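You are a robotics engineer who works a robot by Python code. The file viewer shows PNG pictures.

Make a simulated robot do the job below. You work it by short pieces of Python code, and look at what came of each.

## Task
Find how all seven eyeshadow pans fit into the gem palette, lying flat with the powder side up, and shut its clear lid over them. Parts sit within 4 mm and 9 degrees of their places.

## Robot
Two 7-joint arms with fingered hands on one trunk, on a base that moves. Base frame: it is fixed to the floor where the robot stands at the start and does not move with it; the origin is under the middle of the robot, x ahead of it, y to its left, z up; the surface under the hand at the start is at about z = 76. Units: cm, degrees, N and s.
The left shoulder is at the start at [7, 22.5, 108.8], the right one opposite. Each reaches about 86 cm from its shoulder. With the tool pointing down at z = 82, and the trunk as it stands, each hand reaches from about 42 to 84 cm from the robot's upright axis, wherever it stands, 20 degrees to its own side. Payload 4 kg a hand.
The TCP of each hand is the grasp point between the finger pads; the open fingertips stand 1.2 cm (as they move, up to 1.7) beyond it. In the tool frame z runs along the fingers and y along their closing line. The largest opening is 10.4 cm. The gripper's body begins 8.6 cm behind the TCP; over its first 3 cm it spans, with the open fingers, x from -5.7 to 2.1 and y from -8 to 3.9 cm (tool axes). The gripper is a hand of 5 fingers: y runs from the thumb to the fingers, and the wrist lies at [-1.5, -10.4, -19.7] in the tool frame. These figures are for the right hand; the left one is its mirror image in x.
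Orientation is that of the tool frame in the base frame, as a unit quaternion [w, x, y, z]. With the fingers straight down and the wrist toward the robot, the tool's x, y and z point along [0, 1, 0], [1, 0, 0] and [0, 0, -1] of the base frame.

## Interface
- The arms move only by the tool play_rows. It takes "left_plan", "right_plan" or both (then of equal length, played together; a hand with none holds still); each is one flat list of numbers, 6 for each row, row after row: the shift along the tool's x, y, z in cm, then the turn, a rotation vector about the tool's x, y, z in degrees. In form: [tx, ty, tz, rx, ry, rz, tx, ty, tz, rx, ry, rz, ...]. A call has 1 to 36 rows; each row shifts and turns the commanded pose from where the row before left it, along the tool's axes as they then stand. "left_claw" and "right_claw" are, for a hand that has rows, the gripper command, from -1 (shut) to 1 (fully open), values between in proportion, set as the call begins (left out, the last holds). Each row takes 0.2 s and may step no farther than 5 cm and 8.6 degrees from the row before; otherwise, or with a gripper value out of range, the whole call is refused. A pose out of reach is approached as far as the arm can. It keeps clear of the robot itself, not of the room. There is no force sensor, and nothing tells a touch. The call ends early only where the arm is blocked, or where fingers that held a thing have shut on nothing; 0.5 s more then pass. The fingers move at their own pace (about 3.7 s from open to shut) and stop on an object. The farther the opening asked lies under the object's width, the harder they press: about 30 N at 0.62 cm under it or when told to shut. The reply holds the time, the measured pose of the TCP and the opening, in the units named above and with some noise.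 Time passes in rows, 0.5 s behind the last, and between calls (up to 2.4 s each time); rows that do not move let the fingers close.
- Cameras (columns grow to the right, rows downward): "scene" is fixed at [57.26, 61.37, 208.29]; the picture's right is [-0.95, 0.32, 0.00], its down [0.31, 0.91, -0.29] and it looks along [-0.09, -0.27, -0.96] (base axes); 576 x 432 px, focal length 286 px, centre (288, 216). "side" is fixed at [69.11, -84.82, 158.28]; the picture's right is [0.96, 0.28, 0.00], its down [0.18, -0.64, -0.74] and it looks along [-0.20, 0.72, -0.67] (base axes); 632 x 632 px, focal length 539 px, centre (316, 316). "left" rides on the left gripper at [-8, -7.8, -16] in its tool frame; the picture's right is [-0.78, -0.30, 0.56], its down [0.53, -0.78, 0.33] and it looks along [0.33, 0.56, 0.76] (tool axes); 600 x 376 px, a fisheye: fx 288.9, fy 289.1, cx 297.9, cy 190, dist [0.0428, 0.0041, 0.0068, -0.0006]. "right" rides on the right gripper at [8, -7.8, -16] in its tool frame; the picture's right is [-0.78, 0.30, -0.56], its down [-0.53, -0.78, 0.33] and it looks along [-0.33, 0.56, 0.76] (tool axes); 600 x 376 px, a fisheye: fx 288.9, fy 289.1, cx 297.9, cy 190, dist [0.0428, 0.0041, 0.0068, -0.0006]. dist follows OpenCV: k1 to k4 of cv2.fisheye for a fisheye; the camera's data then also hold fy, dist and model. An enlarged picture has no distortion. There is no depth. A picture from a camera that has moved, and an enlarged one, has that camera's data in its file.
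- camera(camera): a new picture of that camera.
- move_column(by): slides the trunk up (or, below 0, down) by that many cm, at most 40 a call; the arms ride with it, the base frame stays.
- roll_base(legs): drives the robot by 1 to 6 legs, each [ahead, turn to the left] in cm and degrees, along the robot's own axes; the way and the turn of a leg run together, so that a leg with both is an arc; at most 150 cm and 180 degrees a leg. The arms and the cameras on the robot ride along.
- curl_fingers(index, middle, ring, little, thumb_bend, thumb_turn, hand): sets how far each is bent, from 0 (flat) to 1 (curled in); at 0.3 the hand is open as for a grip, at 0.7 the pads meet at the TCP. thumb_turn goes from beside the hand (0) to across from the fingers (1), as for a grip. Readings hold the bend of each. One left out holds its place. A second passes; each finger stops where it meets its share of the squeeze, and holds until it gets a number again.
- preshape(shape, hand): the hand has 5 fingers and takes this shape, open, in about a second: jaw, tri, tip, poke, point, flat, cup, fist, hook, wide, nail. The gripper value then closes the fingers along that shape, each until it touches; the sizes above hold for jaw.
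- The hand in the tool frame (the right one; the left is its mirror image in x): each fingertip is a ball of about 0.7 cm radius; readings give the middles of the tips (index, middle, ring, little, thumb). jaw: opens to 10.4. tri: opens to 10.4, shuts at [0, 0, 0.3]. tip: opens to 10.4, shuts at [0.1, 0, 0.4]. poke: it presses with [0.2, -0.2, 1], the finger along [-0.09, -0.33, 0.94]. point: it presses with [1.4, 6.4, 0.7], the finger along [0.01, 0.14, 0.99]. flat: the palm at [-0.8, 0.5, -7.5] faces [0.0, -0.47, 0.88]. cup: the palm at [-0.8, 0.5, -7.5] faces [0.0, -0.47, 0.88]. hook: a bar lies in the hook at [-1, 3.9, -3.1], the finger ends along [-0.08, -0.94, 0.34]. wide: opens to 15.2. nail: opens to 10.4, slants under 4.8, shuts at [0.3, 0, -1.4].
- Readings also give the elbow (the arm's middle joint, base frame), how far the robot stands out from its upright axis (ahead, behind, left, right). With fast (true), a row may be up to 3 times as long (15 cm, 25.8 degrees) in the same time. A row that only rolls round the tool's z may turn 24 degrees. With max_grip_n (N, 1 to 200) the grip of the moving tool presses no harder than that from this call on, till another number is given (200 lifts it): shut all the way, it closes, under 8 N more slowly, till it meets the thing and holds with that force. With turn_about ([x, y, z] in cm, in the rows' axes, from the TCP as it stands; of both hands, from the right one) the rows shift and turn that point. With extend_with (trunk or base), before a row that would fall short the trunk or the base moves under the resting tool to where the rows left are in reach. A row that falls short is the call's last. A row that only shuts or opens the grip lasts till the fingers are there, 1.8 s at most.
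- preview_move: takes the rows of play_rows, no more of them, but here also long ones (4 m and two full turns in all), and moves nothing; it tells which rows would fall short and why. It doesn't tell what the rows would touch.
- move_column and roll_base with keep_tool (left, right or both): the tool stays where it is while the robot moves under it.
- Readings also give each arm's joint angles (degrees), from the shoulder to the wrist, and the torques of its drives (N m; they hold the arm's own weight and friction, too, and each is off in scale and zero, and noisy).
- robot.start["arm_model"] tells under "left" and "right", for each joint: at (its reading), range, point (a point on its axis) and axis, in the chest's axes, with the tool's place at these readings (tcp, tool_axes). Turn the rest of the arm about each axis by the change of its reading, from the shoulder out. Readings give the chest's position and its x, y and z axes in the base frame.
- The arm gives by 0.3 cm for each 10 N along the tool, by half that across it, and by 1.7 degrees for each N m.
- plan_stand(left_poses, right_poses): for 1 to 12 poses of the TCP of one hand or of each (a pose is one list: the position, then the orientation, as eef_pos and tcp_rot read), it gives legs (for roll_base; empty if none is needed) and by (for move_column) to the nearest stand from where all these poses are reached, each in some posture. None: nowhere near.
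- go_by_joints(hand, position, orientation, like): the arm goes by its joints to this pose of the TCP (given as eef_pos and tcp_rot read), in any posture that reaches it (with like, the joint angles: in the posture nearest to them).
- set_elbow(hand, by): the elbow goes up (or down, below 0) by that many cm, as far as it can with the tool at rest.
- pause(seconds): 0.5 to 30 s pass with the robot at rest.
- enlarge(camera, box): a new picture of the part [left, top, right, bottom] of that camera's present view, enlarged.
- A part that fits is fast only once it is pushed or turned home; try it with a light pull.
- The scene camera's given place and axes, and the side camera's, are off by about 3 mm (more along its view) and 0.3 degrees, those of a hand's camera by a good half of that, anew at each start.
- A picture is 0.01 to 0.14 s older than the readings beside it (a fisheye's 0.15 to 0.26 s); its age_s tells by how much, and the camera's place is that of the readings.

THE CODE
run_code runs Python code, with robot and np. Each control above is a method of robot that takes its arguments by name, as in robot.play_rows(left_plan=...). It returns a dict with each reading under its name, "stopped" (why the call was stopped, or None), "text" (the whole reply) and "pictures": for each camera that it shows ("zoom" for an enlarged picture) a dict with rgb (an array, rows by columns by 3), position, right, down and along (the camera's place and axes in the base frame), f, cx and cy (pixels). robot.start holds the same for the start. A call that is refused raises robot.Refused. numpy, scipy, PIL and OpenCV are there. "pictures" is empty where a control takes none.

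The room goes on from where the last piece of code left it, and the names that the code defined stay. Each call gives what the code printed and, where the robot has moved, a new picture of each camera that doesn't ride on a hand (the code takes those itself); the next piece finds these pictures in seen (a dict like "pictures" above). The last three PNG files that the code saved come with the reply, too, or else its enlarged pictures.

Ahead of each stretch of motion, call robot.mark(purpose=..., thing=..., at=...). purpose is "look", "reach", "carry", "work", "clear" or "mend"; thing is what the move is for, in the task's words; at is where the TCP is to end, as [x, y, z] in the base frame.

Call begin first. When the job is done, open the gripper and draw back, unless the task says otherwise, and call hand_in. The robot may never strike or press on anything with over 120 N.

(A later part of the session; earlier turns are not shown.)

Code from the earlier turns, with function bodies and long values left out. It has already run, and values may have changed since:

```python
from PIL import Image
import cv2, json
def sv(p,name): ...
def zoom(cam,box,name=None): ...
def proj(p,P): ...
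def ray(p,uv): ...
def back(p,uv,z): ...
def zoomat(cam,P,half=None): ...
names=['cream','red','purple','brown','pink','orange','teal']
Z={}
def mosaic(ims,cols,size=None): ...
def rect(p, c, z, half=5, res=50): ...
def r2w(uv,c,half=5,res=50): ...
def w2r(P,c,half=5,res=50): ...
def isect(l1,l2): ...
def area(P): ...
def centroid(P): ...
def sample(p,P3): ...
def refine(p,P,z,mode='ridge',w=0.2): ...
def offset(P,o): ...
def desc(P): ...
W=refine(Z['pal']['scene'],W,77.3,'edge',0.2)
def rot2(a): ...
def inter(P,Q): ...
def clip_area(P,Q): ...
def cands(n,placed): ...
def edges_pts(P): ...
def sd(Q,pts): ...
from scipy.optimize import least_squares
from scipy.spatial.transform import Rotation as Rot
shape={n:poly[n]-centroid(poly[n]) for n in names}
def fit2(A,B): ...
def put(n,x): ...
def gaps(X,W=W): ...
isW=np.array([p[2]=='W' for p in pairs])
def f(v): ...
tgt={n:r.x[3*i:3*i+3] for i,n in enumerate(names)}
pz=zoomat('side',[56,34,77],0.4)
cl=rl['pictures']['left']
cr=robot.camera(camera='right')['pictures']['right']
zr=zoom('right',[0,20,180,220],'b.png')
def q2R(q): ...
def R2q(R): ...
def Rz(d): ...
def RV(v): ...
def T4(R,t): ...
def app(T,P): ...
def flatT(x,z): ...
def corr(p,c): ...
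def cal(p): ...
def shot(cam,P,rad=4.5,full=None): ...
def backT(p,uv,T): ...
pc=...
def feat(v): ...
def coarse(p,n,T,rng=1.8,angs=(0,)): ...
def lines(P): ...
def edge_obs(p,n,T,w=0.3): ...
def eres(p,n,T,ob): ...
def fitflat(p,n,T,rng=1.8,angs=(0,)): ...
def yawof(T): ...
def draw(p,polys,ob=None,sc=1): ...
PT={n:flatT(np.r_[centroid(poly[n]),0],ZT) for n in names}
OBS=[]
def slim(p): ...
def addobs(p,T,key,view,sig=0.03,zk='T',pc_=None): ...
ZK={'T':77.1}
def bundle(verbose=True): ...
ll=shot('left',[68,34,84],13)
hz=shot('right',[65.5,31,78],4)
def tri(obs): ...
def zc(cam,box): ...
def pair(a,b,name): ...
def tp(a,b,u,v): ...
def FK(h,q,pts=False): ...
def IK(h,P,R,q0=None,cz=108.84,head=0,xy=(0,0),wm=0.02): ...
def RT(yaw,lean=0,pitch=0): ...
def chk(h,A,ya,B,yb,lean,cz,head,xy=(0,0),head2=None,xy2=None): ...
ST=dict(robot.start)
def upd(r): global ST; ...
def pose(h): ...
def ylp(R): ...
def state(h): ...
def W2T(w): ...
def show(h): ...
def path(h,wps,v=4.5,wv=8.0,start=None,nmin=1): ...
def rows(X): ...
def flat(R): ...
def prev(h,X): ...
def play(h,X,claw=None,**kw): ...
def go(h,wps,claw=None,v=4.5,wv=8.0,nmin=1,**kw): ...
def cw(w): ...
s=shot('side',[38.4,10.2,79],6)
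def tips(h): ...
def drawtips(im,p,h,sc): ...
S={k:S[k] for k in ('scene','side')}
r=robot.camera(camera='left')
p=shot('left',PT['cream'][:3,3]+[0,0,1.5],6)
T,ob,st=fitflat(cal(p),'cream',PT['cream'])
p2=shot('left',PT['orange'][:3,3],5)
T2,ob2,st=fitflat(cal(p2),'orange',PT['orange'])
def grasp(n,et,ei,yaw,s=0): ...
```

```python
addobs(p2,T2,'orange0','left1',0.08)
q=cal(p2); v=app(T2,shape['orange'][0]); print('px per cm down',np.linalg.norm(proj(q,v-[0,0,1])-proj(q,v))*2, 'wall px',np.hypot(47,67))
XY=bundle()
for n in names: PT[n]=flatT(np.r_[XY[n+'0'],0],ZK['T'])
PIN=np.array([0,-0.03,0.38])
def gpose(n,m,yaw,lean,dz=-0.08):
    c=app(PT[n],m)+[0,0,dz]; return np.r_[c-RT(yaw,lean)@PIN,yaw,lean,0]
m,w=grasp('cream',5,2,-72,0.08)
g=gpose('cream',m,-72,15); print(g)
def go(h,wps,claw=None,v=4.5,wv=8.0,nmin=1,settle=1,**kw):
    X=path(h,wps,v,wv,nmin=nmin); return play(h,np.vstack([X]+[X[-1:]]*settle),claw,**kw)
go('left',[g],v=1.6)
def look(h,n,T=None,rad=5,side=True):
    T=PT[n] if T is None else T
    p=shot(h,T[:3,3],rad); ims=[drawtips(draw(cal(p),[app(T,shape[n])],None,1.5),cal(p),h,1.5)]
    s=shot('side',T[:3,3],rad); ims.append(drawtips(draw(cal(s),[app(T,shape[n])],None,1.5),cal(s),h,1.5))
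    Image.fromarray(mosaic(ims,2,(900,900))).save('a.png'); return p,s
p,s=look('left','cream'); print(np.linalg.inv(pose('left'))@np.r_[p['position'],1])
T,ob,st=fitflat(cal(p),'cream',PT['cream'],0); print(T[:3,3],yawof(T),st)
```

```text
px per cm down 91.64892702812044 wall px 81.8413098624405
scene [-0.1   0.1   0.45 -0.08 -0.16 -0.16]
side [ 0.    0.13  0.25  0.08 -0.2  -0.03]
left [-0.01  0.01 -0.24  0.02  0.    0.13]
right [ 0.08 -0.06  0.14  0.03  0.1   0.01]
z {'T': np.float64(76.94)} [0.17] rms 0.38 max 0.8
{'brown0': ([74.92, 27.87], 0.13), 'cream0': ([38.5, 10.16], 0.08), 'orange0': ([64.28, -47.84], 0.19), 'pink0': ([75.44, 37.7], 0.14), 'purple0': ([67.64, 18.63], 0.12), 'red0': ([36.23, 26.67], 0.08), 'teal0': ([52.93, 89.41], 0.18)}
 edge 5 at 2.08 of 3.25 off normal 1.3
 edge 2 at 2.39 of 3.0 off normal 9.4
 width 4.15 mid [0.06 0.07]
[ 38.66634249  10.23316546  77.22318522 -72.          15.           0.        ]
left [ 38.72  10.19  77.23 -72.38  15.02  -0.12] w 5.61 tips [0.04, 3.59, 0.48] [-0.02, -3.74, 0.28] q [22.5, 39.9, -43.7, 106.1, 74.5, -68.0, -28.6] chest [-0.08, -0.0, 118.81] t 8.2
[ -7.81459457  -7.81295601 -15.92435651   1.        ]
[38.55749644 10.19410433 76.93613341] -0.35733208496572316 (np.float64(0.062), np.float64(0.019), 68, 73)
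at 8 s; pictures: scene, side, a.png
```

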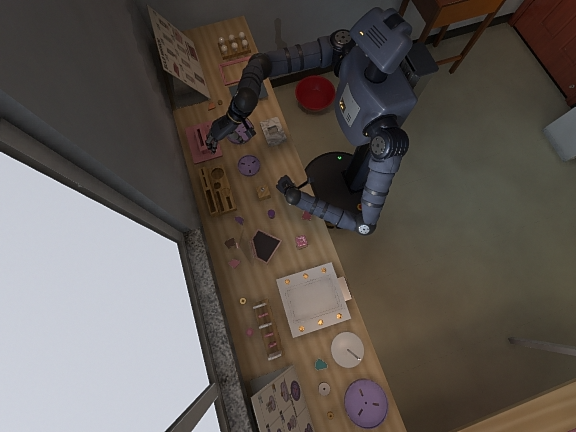

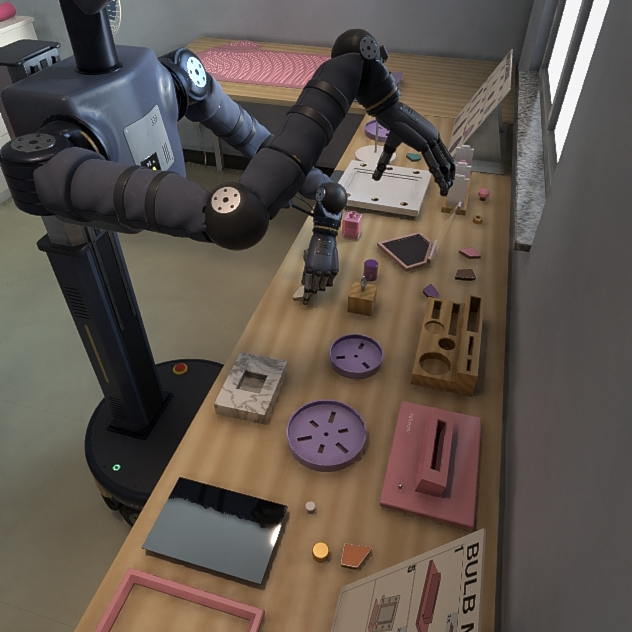

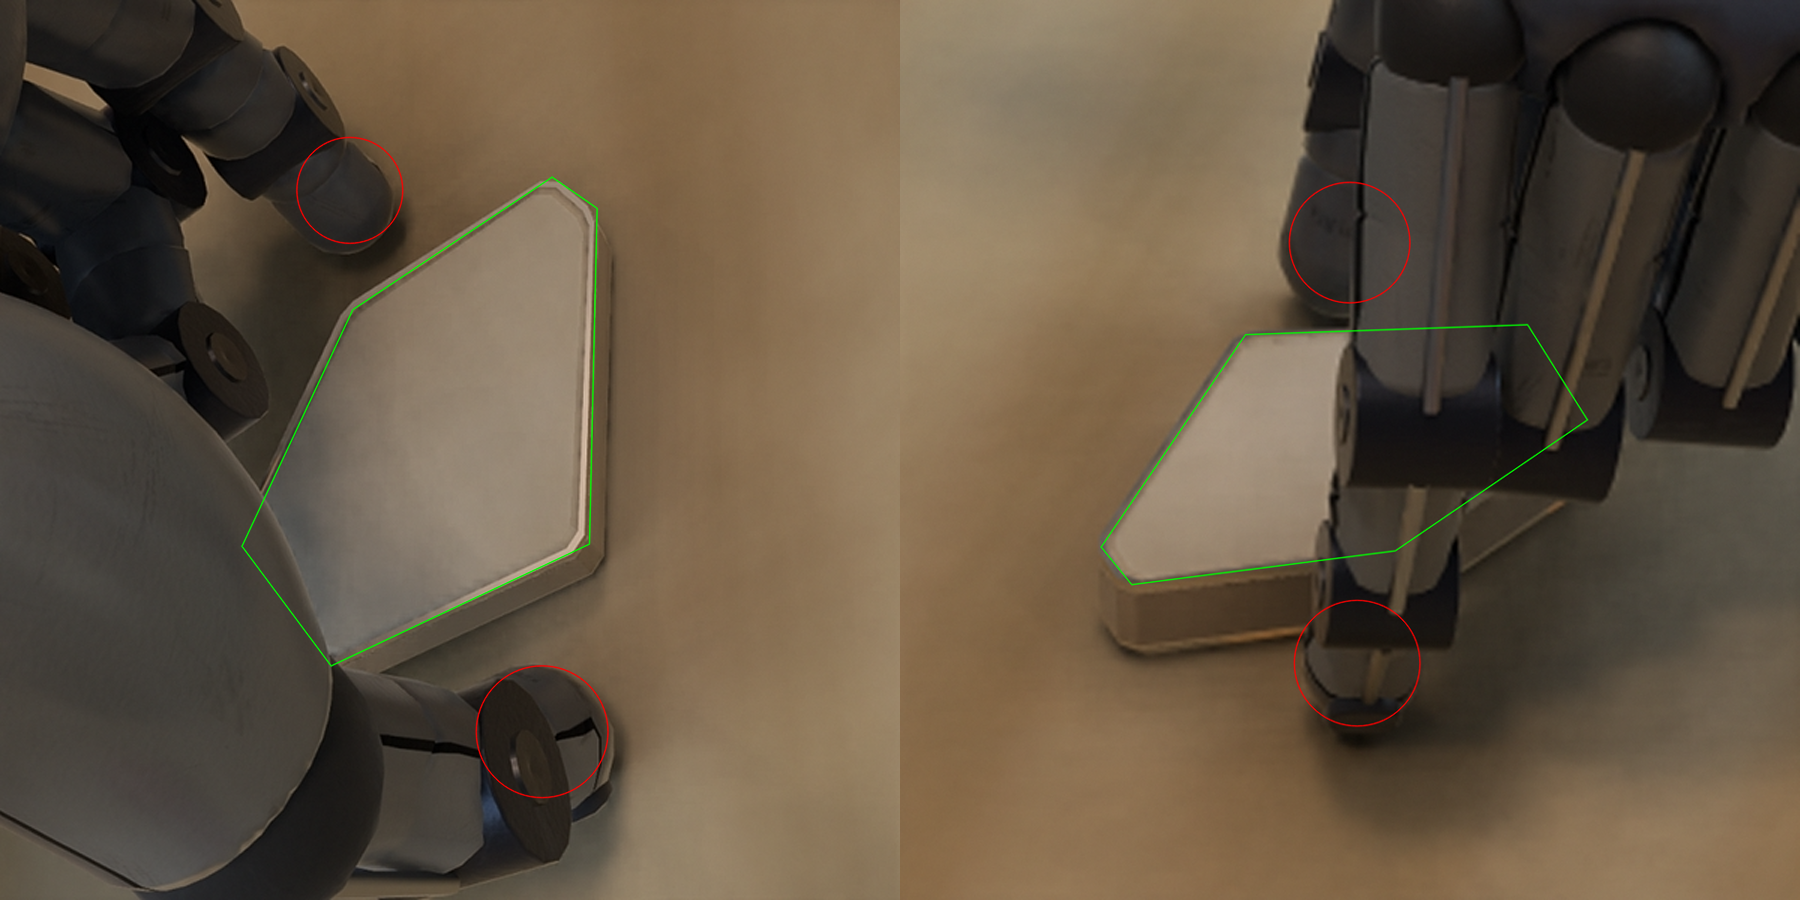

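```python
addobs(p,T,'cream0','left2',0.04)
def camT(p): return T4(np.stack([p['right'],p['down'],p['along']],1),p['position'])
MNT={'left':[],'right':[]}
for h in MNT: MNT[h].append(np.linalg.inv(T4(q2R(robot.start[h+'_tcp_rot']),robot.start[h+'_eef_pos']))@camT(cl if h=='left' else cr))
def logm(h,p):
    M=np.linalg.inv(pose(h))@camT(p); MNT[h].append(M); D=M@np.linalg.inv(MNT[h][0]); print('mount diff',D[:3,3].round(3),np.degrees(Rot.from_matrix(D[:3,:3]).as_rotvec()).round(2))
logm('left',p)
def claw(h,c,n=1,**kw):
    upd(robot.play_rows(**{h+'_plan':[0.]*(6*n),h+'_claw':float(c)},**kw)); show(h)
claw('left',-1,max_grip_n=8)
p,s=look('left','cream'); logm('left',p)
T,ob,st=fitflat(cal(p),'cream',PT['cream'],0); print(T[:3,3],yawof(T),st)
```

```text
mount diff [ 0.065 -0.038 -0.052] [-0.08 -0.02 -0.04]
left [ 38.74  10.18  77.27 -72.38  15.02  -0.12] w 3.55 tips [0.02, 2.51, 0.38] [0.0, -2.83, 0.34] q [22.6, 39.9, -43.7, 106.2, 74.5, -68.0, -28.6] chest [-0.07, -0.01, 118.81] t 9.9
mount diff [ 0.06  -0.046 -0.049] [-0.06 -0.   -0.04]
[38.39348731 10.1863117  76.93613341] -0.6941787211715856 (np.float64(0.122), np.float64(0.018), 59, 71)
at 10 s; pictures: scene, side, a.png
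```

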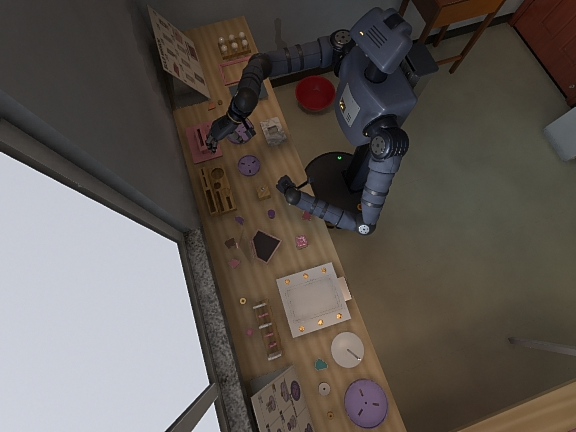

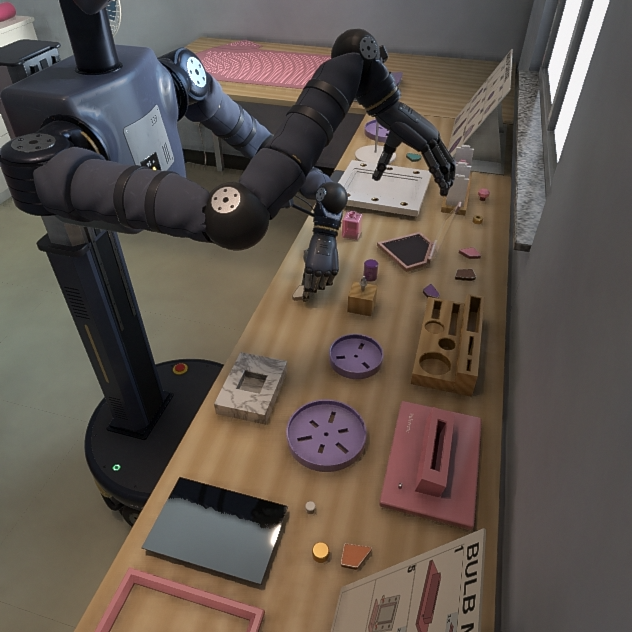

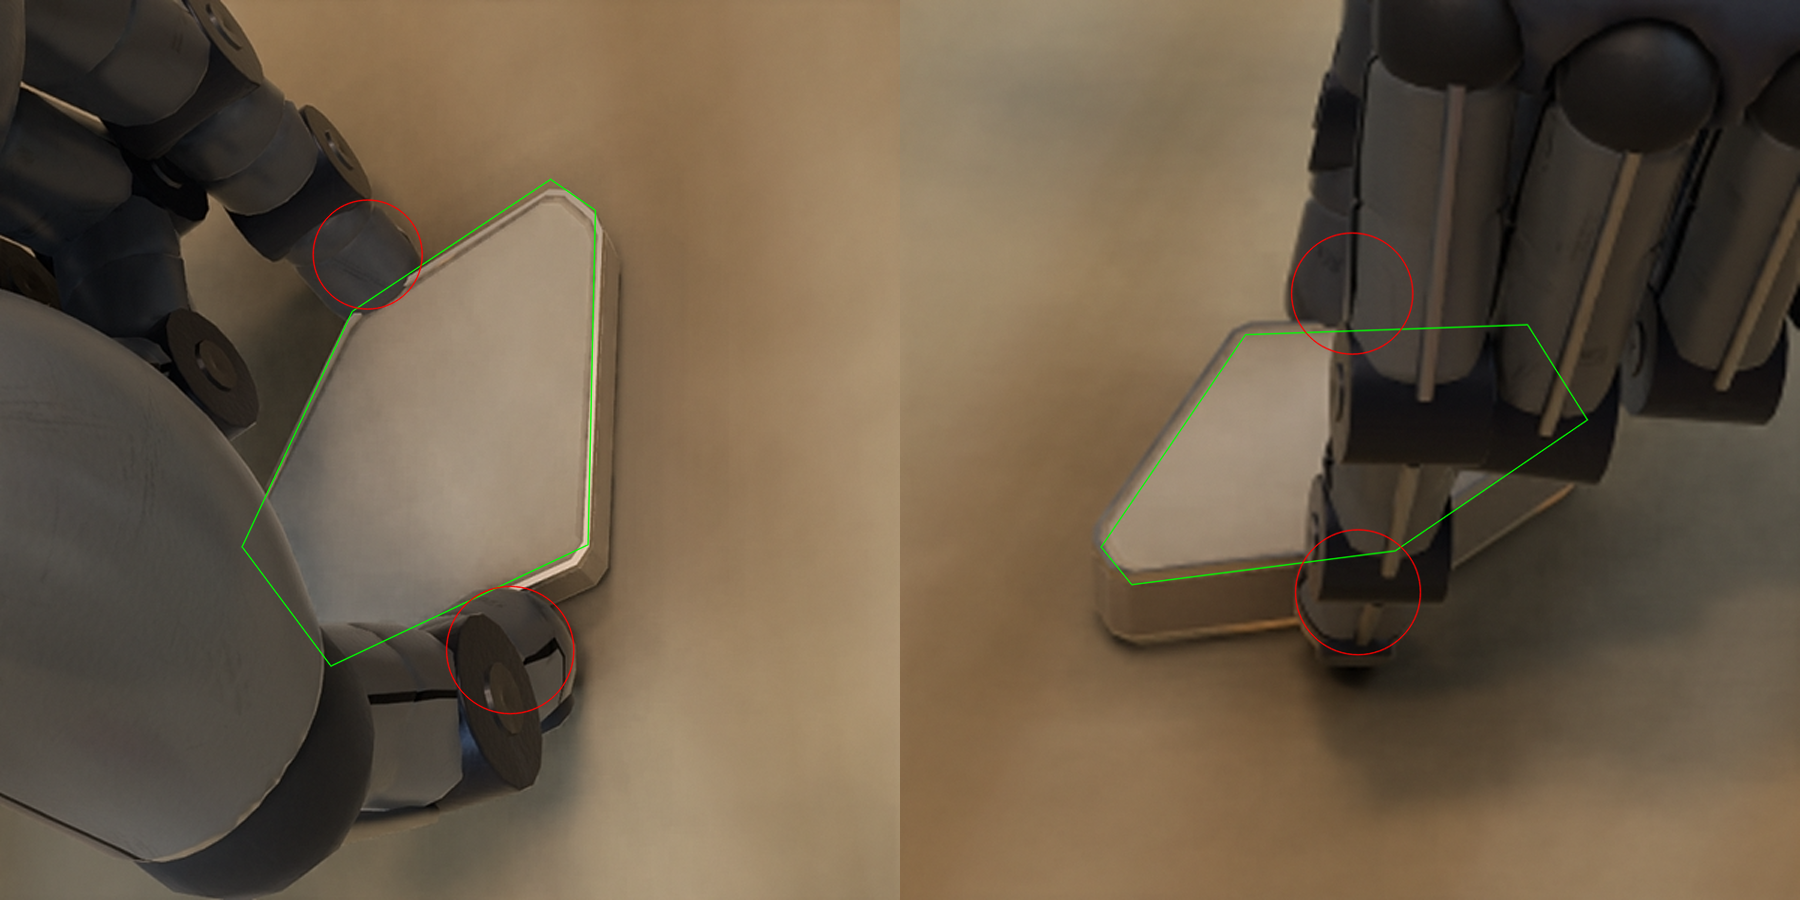

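```python
pg=p; Tg=T
robot.mark(purpose='carry',thing='cream eyeshadow pan',at=[62.5,35.8,78.0])
s0=state('left'); go('left',[s0+[0,0,5,0,0,0]],v=1.8)
Tp=camT(cal({**robot.camera(camera='left')['pictures']['left'],'cam':'left'}))@np.linalg.inv(camT(cal(pg)))@Tg
p,s=look('left','cream',Tp); logm('left',p)
def strips(p,P,T,w=0.4,res=100):
    N,D=lines(P); out=[]
    for i in range(len(P)):
        a,b=P[i],P[(i+1)%len(P)]; l=np.linalg.norm(b-a); ts=np.arange(0,l,1/50); ss=np.arange(-w,w+1e-6,1/(2*res))
        im=sample(p,app(T,a+ts[None,:,None]*(b-a)/l+ss[::-1,None,None]*N[i]))
        im[len(ss)//2,::6]=(0,255,0); out+= [im,np.zeros((len(ss),4,3))]
    return np.hstack(out).astype(np.uint8)
def vst(ims):
    w=max(i.shape[1] for i in ims); return np.vstack([np.pad(i,((0,4),(0,w-i.shape[1]),(0,0))) for i in ims])
ims=[]
for o in OBS:
    if o['p']['cam'] in('left','right') or (o['n']=='orange' and o['p']['cam']=='side'):
        q=cal(o['p']); T,_,_=fitflat(q,o['n'],PT[o['n']],0.5); ims.append(strips(q,shape[o['n']],T,0.3))
ims.append(strips(cal(pg),shape['cream'],Tg,0.3))
Image.fromarray(vst(ims)).save('b.png')
```

```text
left [ 38.79  10.15  82.21 -72.27  15.01  -0.1 ] w 3.49 tips [0.02, 2.51, 0.38] [0.0, -2.83, 0.34] q [25.9, 41.5, -41.9, 112.0, 76.6, -72.4, -22.6] chest [-0.06, -0.0, 118.8] t 11.3
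mount diff [-0.084 -0.036 -0.077] [0.08 0.07 0.19]
at 11 s; pictures: scene, side, a.png, b.png
```

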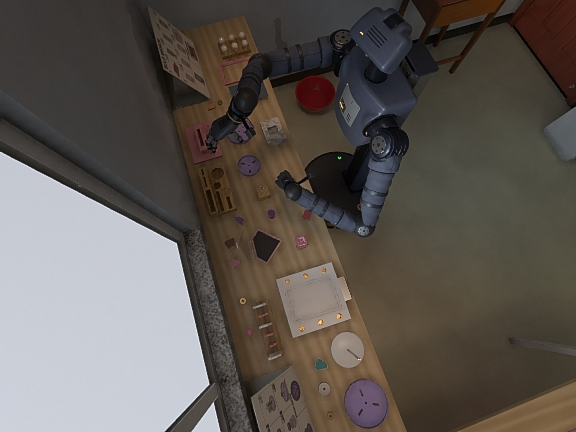

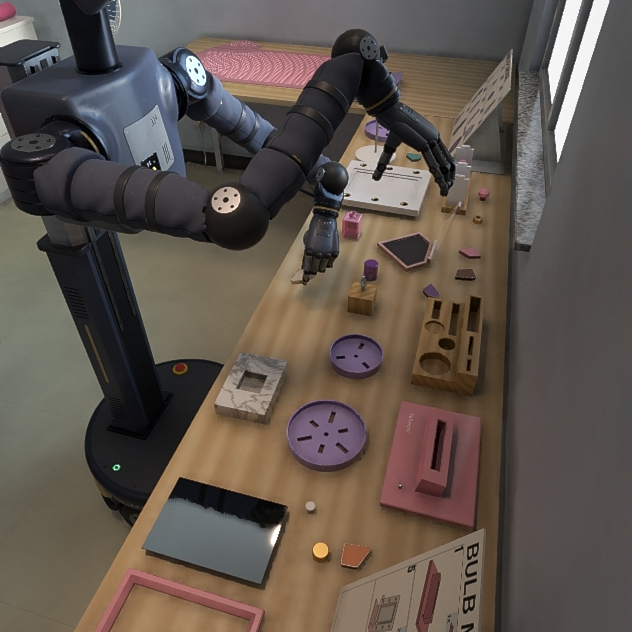

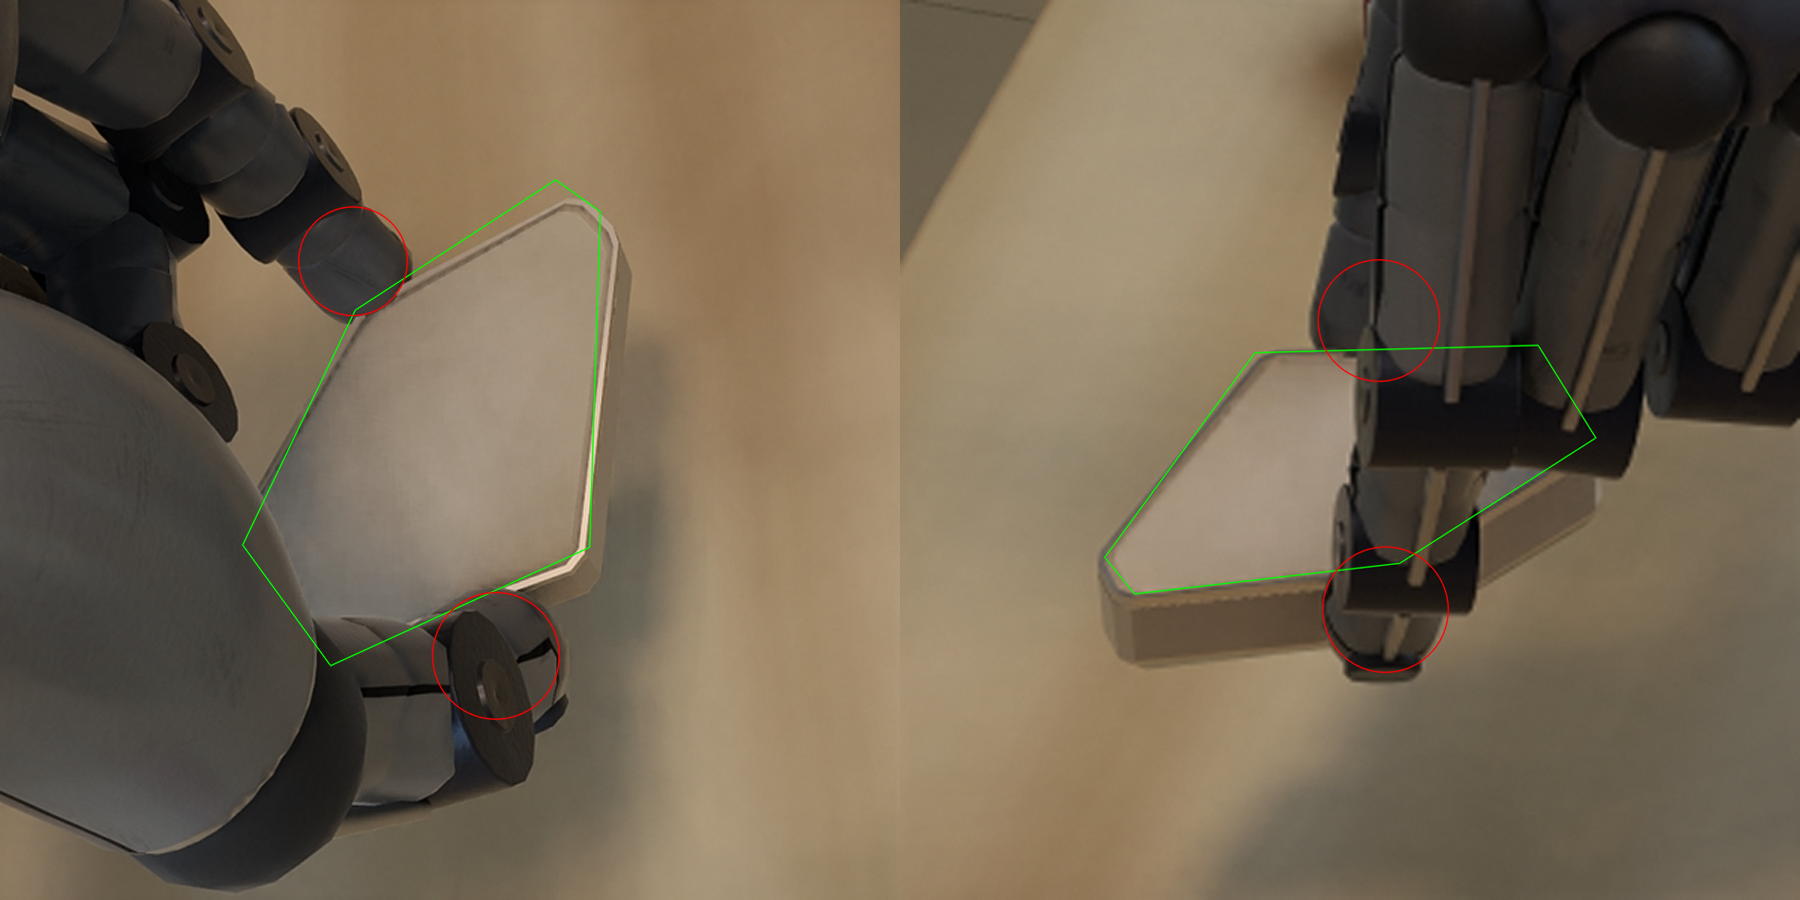

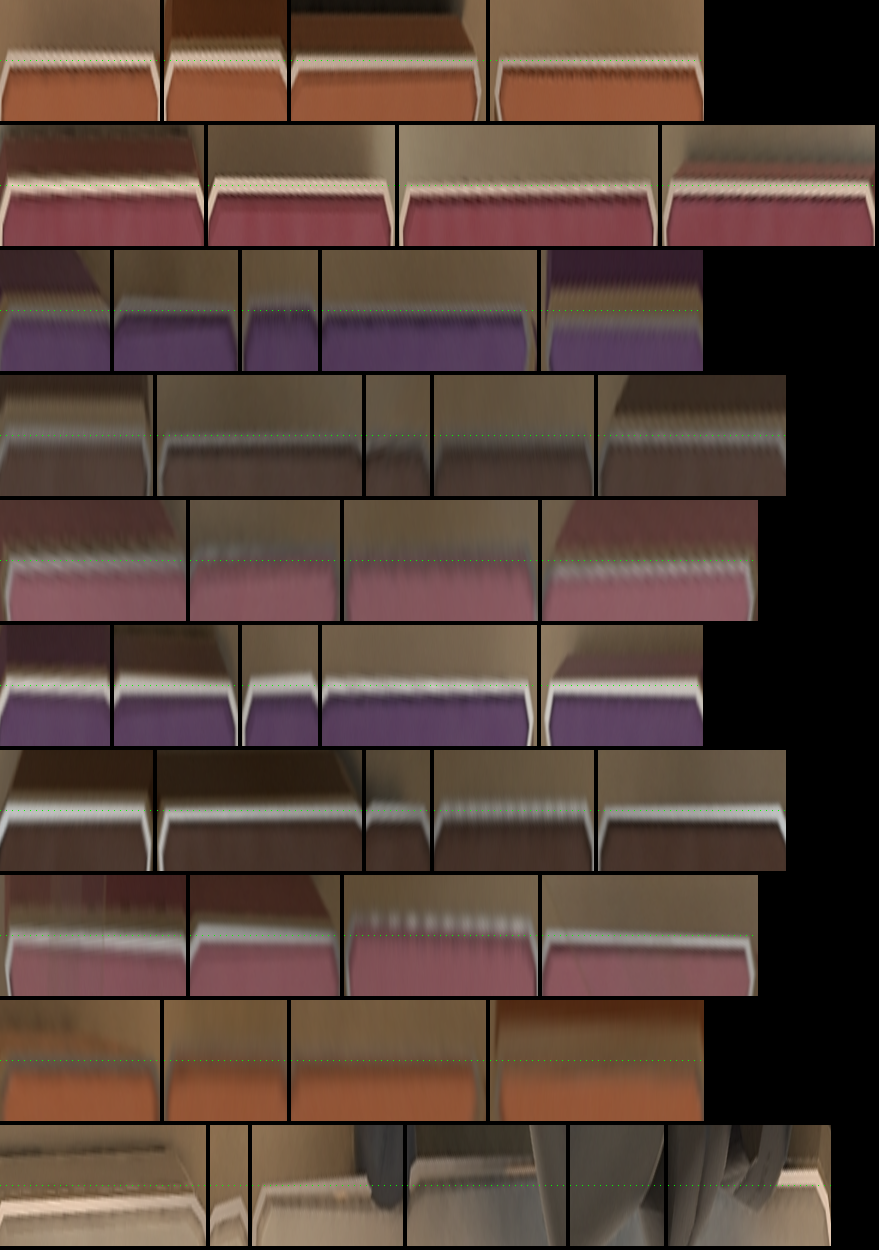

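```python
from scipy.ndimage import gaussian_filter1d
RIM=0.042
def edge_obs(p,n,T,w=0.3):
    P=shape[n]; N,D=lines(P); UV=[]; I=[]
    s=np.arange(-w-0.2,w,0.005)
    for i in range(len(P)):
        a,b=P[i],P[(i+1)%len(P)]; l=np.linalg.norm(b-a); d=(b-a)/l
        ts=np.linspace(0.4,l-0.4,int(l*7)) if l>1 else np.array([l/2-.02,l/2+.02])
        pts=a+ts[:,None,None]*d+s[None,:,None]*N[i]
        v=sample(p,app(T,pts[None]+np.linspace(-.08,.08,7)[:,None,None,None]*d)).mean(0)
        uv=proj(p,app(T,pts[:,len(s)//2])); H,Wd=p['rgb'].shape[:2]
        for k in range(len(ts)):
            if not(5<uv[k,0]<Wd-5 and 5<uv[k,1]<H-5): continue
            c=v[k,:16].mean(0); ch=c/np.linalg.norm(c)
            if np.linalg.norm(ch-pc[n]/np.linalg.norm(pc[n]))>(0.085 if n in('brown','cream') else 0.13) or c.sum()<0.4*pc[n].sum(): continue
            if n=='cream':
                g=gaussian_filter1d(v[k].sum(1),2,order=1); g[:30]=0; j=np.argmax(g>max(1.6,0.45*g.max()))
                if j==0: continue
                while j<len(s)-1 and g[j+1]>g[j]: j+=1
                so=s[j]
            else:
                g=np.linalg.norm(v[k]-np.outer(v[k]@ch,ch),axis=1)
                if n=='brown': g=np.maximum(v[k,:,2]-c[2],0)*0.6
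                j=np.argmax(g>7)
                if j<16: continue
                pk=g[j:j+16].max(); th=pk*0.5; j2=j+np.argmax(g[j:j+16])
                while j2>0 and g[j2-1]>th: j2-=1
                if j2<1: continue
                so=s[j2-1]+0.005*(th-g[j2-1])/(g[j2]-g[j2-1])
            UV.append(proj(p,app(T,a+ts[k]*d+so*N[i]))); I.append(i)
    return np.array(UV).reshape(-1,2),np.array(I,int)
def fitflat(p,n,T,rng=1.8,angs=(0,)):
    if rng: T=coarse(p,n,T,rng,angs)
    for w in (0.3,0.12):
        ob=edge_obs(p,n,T,w)
        r=least_squares(lambda v:np.r_[eres(p,n,T@T4(Rz(v[2]),[v[0],v[1],0]),ob)+v[3],(v[3]-RIM)*np.ones(12)],[0,0,0,RIM],loss='cauchy',f_scale=0.03 if w>.2 else 0.015)
        T=T@T4(Rz(r.x[2]),[r.x[0],r.x[1],0])
    e=r.fun[:-12]; ok=np.abs(e)<0.06
    return T,(ob[0][ok],ob[1][ok]),(round(float(r.x[3]),3),round(float(e[ok].std()),3),np.bincount(ob[1][ok],minlength=len(shape[n])).tolist(),len(ok))
for n in names: PT[n]=flatT(np.r_[XY[n+'0'],0],ZK['T'])
shape0={n:shape[n].copy() for n in names}
for n in names:
    for it in range(2):
        Q=[];I=[];Wt=[]
        for o in OBS:
            if o['n']!=n: continue
            q=cal(o['p']); T,ob,st=fitflat(q,n,PT[n],0)
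            if it: print(n,q['cam'],T[:2,3].round(2),round(yawof(T),1),st)
            dd=T[:3,3]-q['position']; Q.append(backT(q,ob[0],T)); I.append(ob[1]); Wt.append(np.full(len(ob[1]),(dd[2]/np.linalg.norm(dd))**2))
        Q=np.vstack(Q); I=np.concatenate(I); Wt=np.concatenate(Wt); N,D=lines(shape[n]); L=[]
        for i in range(len(N)):
            d=np.array([-N[i,1],N[i,0]]); t=Q[I==i]@d; o=Q[I==i]@N[i]
            c=np.polyfit(t,o,1,w=Wt[I==i]) if np.ptp(t)>0.9 else [0,np.median(o)]
            nn=(N[i]-c[0]*d); k=np.linalg.norm(nn); L.append((nn/k,c[1]/k+RIM))
        shape[n]=np.array([isect(L[i-1],L[i]) for i in range(len(N))])
    print(n,*desc(shape[n]))
```

```text
cream scene [38.48 10.11] 0.1 (0.052, 0.01, [28, 2, 20, 21, 13, 22], 106)
cream side [38.46 10.16] 0.3 (-0.037, 0.007, [26, 0, 6, 13, 13, 22], 80)
cream len [4.09 0.81 2.99 3.16 1.91 3.26] ang [115.3 129.1 107.  145.3 115.1 108.2] area 16.73
red scene [36.22 26.65] 0.1 (0.053, 0.007, [28, 25, 35, 29], 117)
red side [36.19 26.71] 0.1 (0.032, 0.005, [28, 25, 35, 29], 117)
red left [36.24 26.65] 0.1 (0.032, 0.001, [28, 25, 35, 29], 117)
red len [4.06 3.7  5.14 4.23] ang [ 93.1 102.7  84.3  79.9] area 18.02
purple scene [67.64 18.61] 0.1 (0.052, 0.005, [15, 17, 10, 29, 22], 93)
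purple side [67.62 18.66] -0.0 (0.033, 0.003, [15, 17, 10, 29, 22], 93)
purple left [67.69 18.59] -0.0 (0.031, 0.003, [15, 17, 10, 29, 22], 93)
purple right [67.63 18.64] 0.0 (0.039, 0.002, [15, 17, 10, 29, 22], 93)
purple len [2.17 2.46 1.48 4.28 3.23] ang [111.9 139.4  89.  135.4  64.2] area 11.0
brown scene [74.9  27.85] 0.2 (0.047, 0.004, [21, 28, 8, 22, 26], 105)
brown side [74.89 27.9 ] 0.1 (0.041, 0.006, [21, 28, 8, 22, 26], 105)
brown left [74.97 27.82] 0.1 (0.034, 0.002, [21, 28, 8, 22, 26], 105)
brown right [74.91 27.89] 0.3 (0.038, 0.002, [21, 28, 8, 22, 26], 105)
brown len [3.02 4.06 1.27 3.18 3.74] ang [116.2  76.9 145.8 110.   91.1] area 14.66
pink scene [75.45 37.66] 0.2 (0.046, 0.003, [26, 20, 27, 30], 103)
pink side [75.43 37.71] 0.2 (0.039, 0.005, [26, 20, 27, 30], 103)
pink left [75.52 37.64] 0.2 (0.038, 0.002, [26, 20, 27, 30], 103)
pink right [75.46 37.73] 0.1 (0.035, 0.002, [26, 20, 27, 30], 103)
pink len [3.72 3.   3.86 4.31] ang [ 63.9 126.   76.   94.1] area 12.83
orange scene [ 64.3  -47.89] -0.0 (0.058, 0.008, [22, 17, 27, 29], 95)
orange side [ 64.28 -47.84] 0.1 (0.032, 0.002, [22, 17, 27, 29], 95)
orange right [ 64.27 -47.85] -0.2 (0.049, 0.009, [22, 17, 27, 29], 95)
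orange len [3.18 2.44 3.88 4.27] ang [ 94.3  88.5 119.4  57.8] area 10.89
teal scene [52.92 89.41] 0.2 (0.043, 0.007, [11, 27, 15, 13, 8, 29], 103)
teal side [52.91 89.46] 0.2 (0.039, 0.013, [11, 27, 15, 13, 8, 29], 103)
teal len [1.61 3.91 2.21 1.93 1.23 4.24] ang [100.3 121.5 102.7 139.5 133.7 122.3] area 15.19
at 11 s; pictures: none, as the robot has not moved
```

```python
shape['cream']=offset(shape0['cream'],-0.008)
def wall_obs(p,Wp,z,w=0.3,edges=range(5)):
    N,D=lines(Wp); UV=[];I=[]; s=np.arange(-w,w,0.005); H,Wd=p['rgb'].shape[:2]
    for i in edges:
        a,b=Wp[i],Wp[(i+1)%5]; l=np.linalg.norm(b-a); d=(b-a)/l
        for t in np.linspace(0.3,l-0.3,int(l*3)):
            c=np.r_[a+t*d,z]; vv=p['position']-c
            if vv[:2]@N[i]>0.7*vv[2]: continue
            u=proj(p,c)
            if not(15<u[0]<Wd-15 and 15<u[1]<H-15): continue
            pts=a+(t+np.linspace(-.15,.15,9))[:,None,None]*d+s[None,:,None]*N[i]
            v=sample(p,app(T4(np.eye(3),[0,0,z]),pts)).mean(0); g=gaussian_filter1d(v.sum(1),3,order=1); j=g.argmax()
            e=v[min(j+20,len(s)-1)]
            if g[j]>2 and 1.15<e[0]/e[1]<1.6 and e[2]/e[1]>0.8: UV.append(proj(p,np.r_[a+t*d+s[j]*N[i],z])); I.append(i)
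    return np.array(UV).reshape(-1,2),np.array(I,int)
def wellpoly(k): L,h,a,b=k; return np.array([[-L,0],[-h,-a],[0,-b],[0,b],[-h,a]])
def wres(p,Wp,z,ob): N,D=lines(Wp); q=back(p,ob[0],z)[:,:2]; return (q*N[ob[1]]).sum(1)-D[ob[1]]
Z['pal']['side']['cam']='side'; pz['cam']='side'
views=[Z['pal']['scene'],Z['pal']['side'],pz,ll,hz,zr]
W1=W+[0.45,0.2]; ZW=77.2
for w in (0.3,0.12):
    obs=[wall_obs(cal(v),W1,ZW,w) for v in views]
    def f(x):
        Wp=wellpoly(x[4:8])@rot2(x[2]).T+x[:2]
        return np.concatenate([wres(cal(v),Wp+x[8+2*i:10+2*i],x[3],o) for i,(v,o) in enumerate(zip(views,obs))]+[np.tile(x[8:],4)*0.2])
    r=least_squares(f,np.r_[64.4,34.1,-0.05,77.2,12.1,3.5,7.78,4.38,np.zeros(12)],loss='cauchy',f_scale=0.02)
    WK=r.x[4:8]; PAL=r.x[:3]; ZW=r.x[3]; W1=wellpoly(WK)@rot2(PAL[2]).T+PAL[:2]
print(r.x.round(3),np.degrees(PAL[2]),np.median(np.abs(r.fun)),[np.bincount(o[1],minlength=5) for o in obs]); print(*desc(W1))
WL=wellpoly(WK)
def f(v): return (gaps({n:v[3*i:3*i+3] for i,n in enumerate(names)},WL)-np.where(isW,v[-1],v[-2])[:,None]).ravel()
r=least_squares(f,np.r_[np.concatenate([np.r_[rot2(-PAL[2])@(tgt[n][:2]+[.45,.2]-PAL[:2]),tgt[n][2]-PAL[2]] for n in names]),0.15,0.1]); print(r.x[-2:],np.abs(r.fun).max(),r.fun.std())
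TL={n:r.x[3*i:3*i+3] for i,n in enumerate(names)}
def tworld(x): return np.r_[rot2(PAL[2])@x[:2]+PAL[:2],x[2]+PAL[2]]
for n in names: print(n,tworld(TL[n])[:2].round(2),np.degrees(tworld(TL[n])[2]).round(1))
def fit6(ps,n,T,ws=(0.4,0.2,0.1),tilt_sig=5,pos_sig=0.3):
    T0=T.copy()
    for w in ws:
        obs=[edge_obs(q,n,T,w) for q in ps]
        def f(v):
            Tn=T@T4(RV(v[3:]),v[:3]); D=np.linalg.inv(T0)@Tn; rv=np.degrees(Rot.from_matrix(D[:3,:3]).as_rotvec())
            return np.concatenate([(eres(q,n,Tn,o)+(0.035 if q['cam']!='scene' else 0.05))*(1 if q['cam'] in('left','right') else 0.5) for q,o in zip(ps,obs) if len(o[1])]+[rv[:2]/tilt_sig*0.01,[D[2,3]/pos_sig*0.01]])
        r=least_squares(f,np.zeros(6),loss='cauchy',f_scale=w/6); T=T@T4(RV(r.x[3:]),r.x[:3])
    print('fit',n,T[:3,3].round(3),'yaw',round(yawof(T),2),'normal',np.degrees(T[:2,2]).round(1),'res',[(q['cam'],np.median(np.abs(eres(q,n,T,o)+0.04)).round(3).item(),np.bincount(o[1]).tolist()) for q,o in zip(ps,obs) if len(o[1])])
    return T,obs
Th,obs=fit6([cal(p)],'cream',Tp@T4(Rz(-4),[0,0,0]))
Image.fromarray(mosaic([draw(cal(p),[app(Th,shape['cream'])],obs[0],1.5),draw(cal(s),[app(Th,shape['cream'])],None,1.5)],2,(900,900))).save('a.png')
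print(Tp[:3,3],tips('left')[[0,4]])
```

```text
[64.454 34.009 -0.047 77.25  12.093  3.532  7.755  4.317 -0.003 -0.    -0.016 -0.023  0.013 -0.015  0.041 -0.    -0.017  0.008 -0.012  0.033] -2.7049725573491674 0.0037595641695631343 [array([34, 14, 25, 14, 34]), array([ 0,  0, 25, 14, 18]), array([ 0,  0,  0,  0, 25]), array([28, 14, 25, 14,  0]), array([ 0, 11, 17,  0,  0]), array([28, 14, 25, 10,  0])]
len [11.55  4.93  8.63  4.93 11.55] ang [ 84.3  93.6 134.2 134.2  93.6] area 109.03
[0.08256064 0.17878118] 0.04258888925927515 0.013589033130396482
cream [62.55 35.7 ] -176.9
red [55.75 34.12] -95.8
purple [62.9  31.54] -37.5
brown [58.61 36.65] -45.0
pink [61.06 39.31] 9.4
orange [60.45 28.88] 127.4
teal [59.08 31.93] 62.9
fit cream [38.268 10.234 82.118] yaw -4.75 normal [-1.  -2.7] res [('left', 0.005, [28, 2, 20, 20, 0, 11])]
[38.32136087 10.10782354 81.94061746] [[39.48046128  7.73489077 81.84201815]
 [37.84306961 12.81773802 81.87683829]]
at 11 s; pictures: a.png
```

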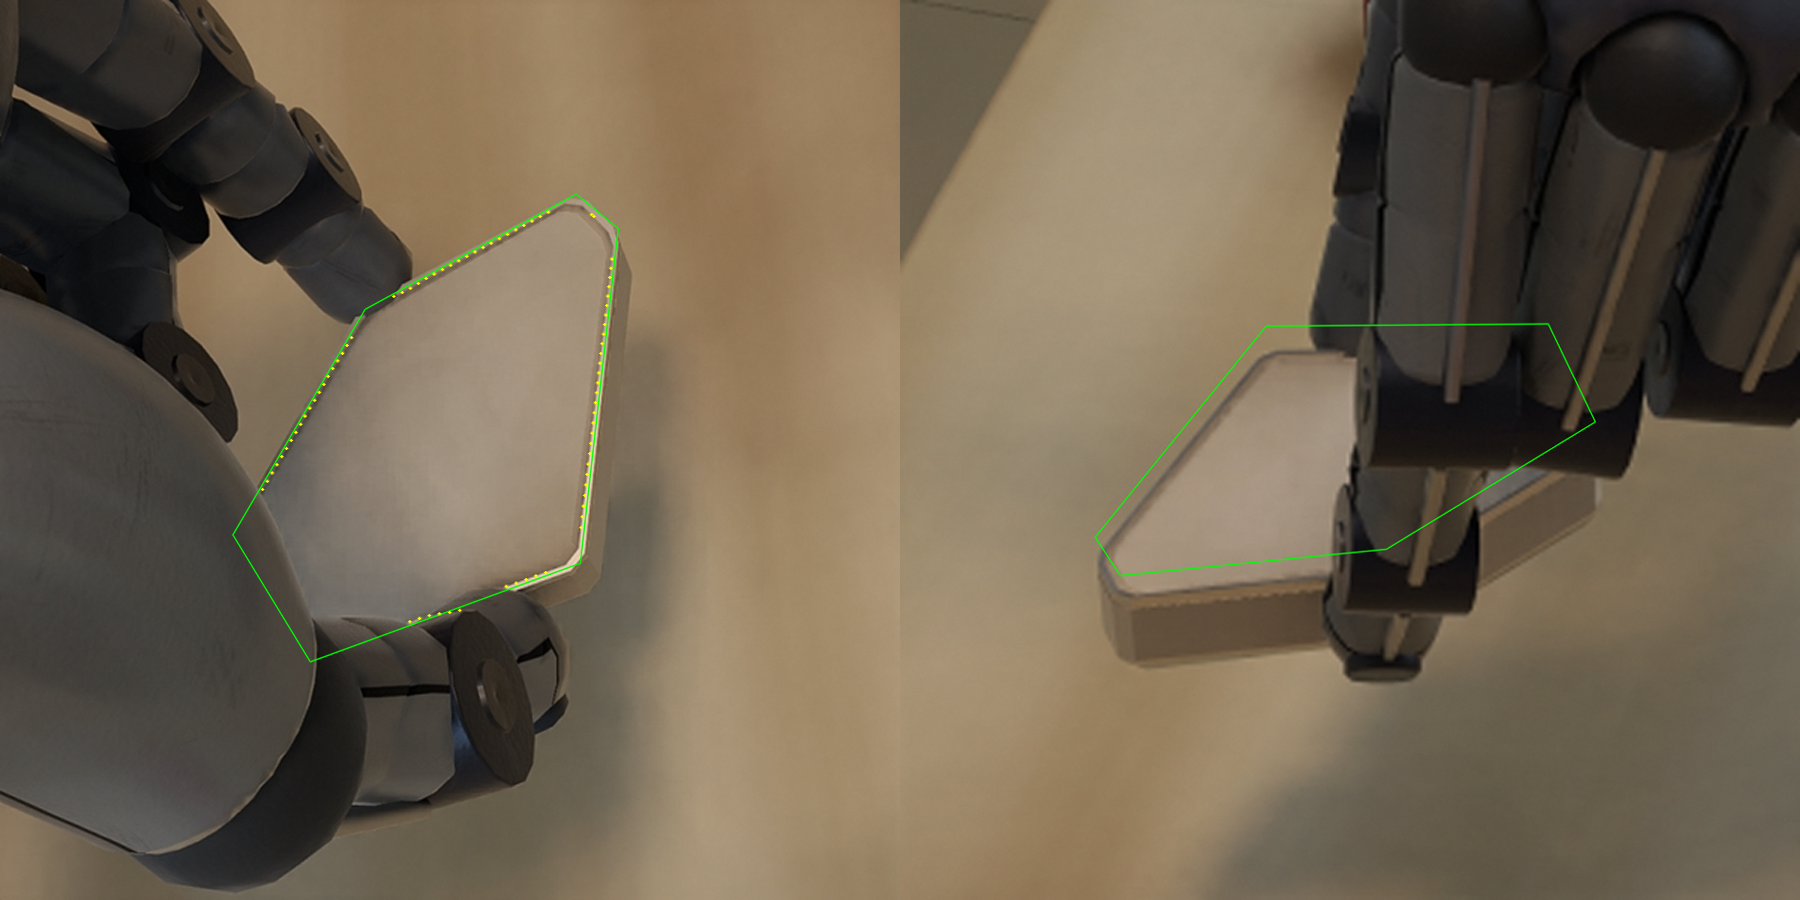

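```python
def camnow(h): return camT(cal({**robot.camera(camera=h)['pictures'][h],'cam':h}))
GC=np.linalg.inv(camT(cal(p)))@Th
go('left',[[42,20,84,-15,15]])
p=shot('left',(camnow('left')@GC)[:3,3],5)
Th,obs=fit6([cal(p)],'cream',camT(cal(p))@GC)
GC2=np.linalg.inv(camT(cal(p)))@Th; D=np.linalg.inv(GC)@GC2; print(D[:3,3],np.degrees(Rot.from_matrix(D[:3,:3]).as_rotvec()))
Image.fromarray(draw(cal(p),[app(camT(cal(p))@GC,shape['cream'])],obs[0],2)).save('a.png')
```

```text
left [ 41.88  20.07  83.99 -14.91  15.01   0.09] w 3.49 tips [0.02, 2.51, 0.38] [0.0, -2.83, 0.34] q [2.1, 53.6, -20.9, 128.0, 44.7, -60.4, 33.6] chest [-0.06, 0.01, 118.8] t 13.6
fit cream [41.564 19.66  84.019] yaw 52.93 normal [ 2.8 -2.4] res [('left', 0.006, [28, 2, 20, 22, 8, 13])]
[-0.0266092   0.03724184  0.08871683] [0.79743623 0.50113199 0.11888829]
at 14 s; pictures: scene, side, a.png
```

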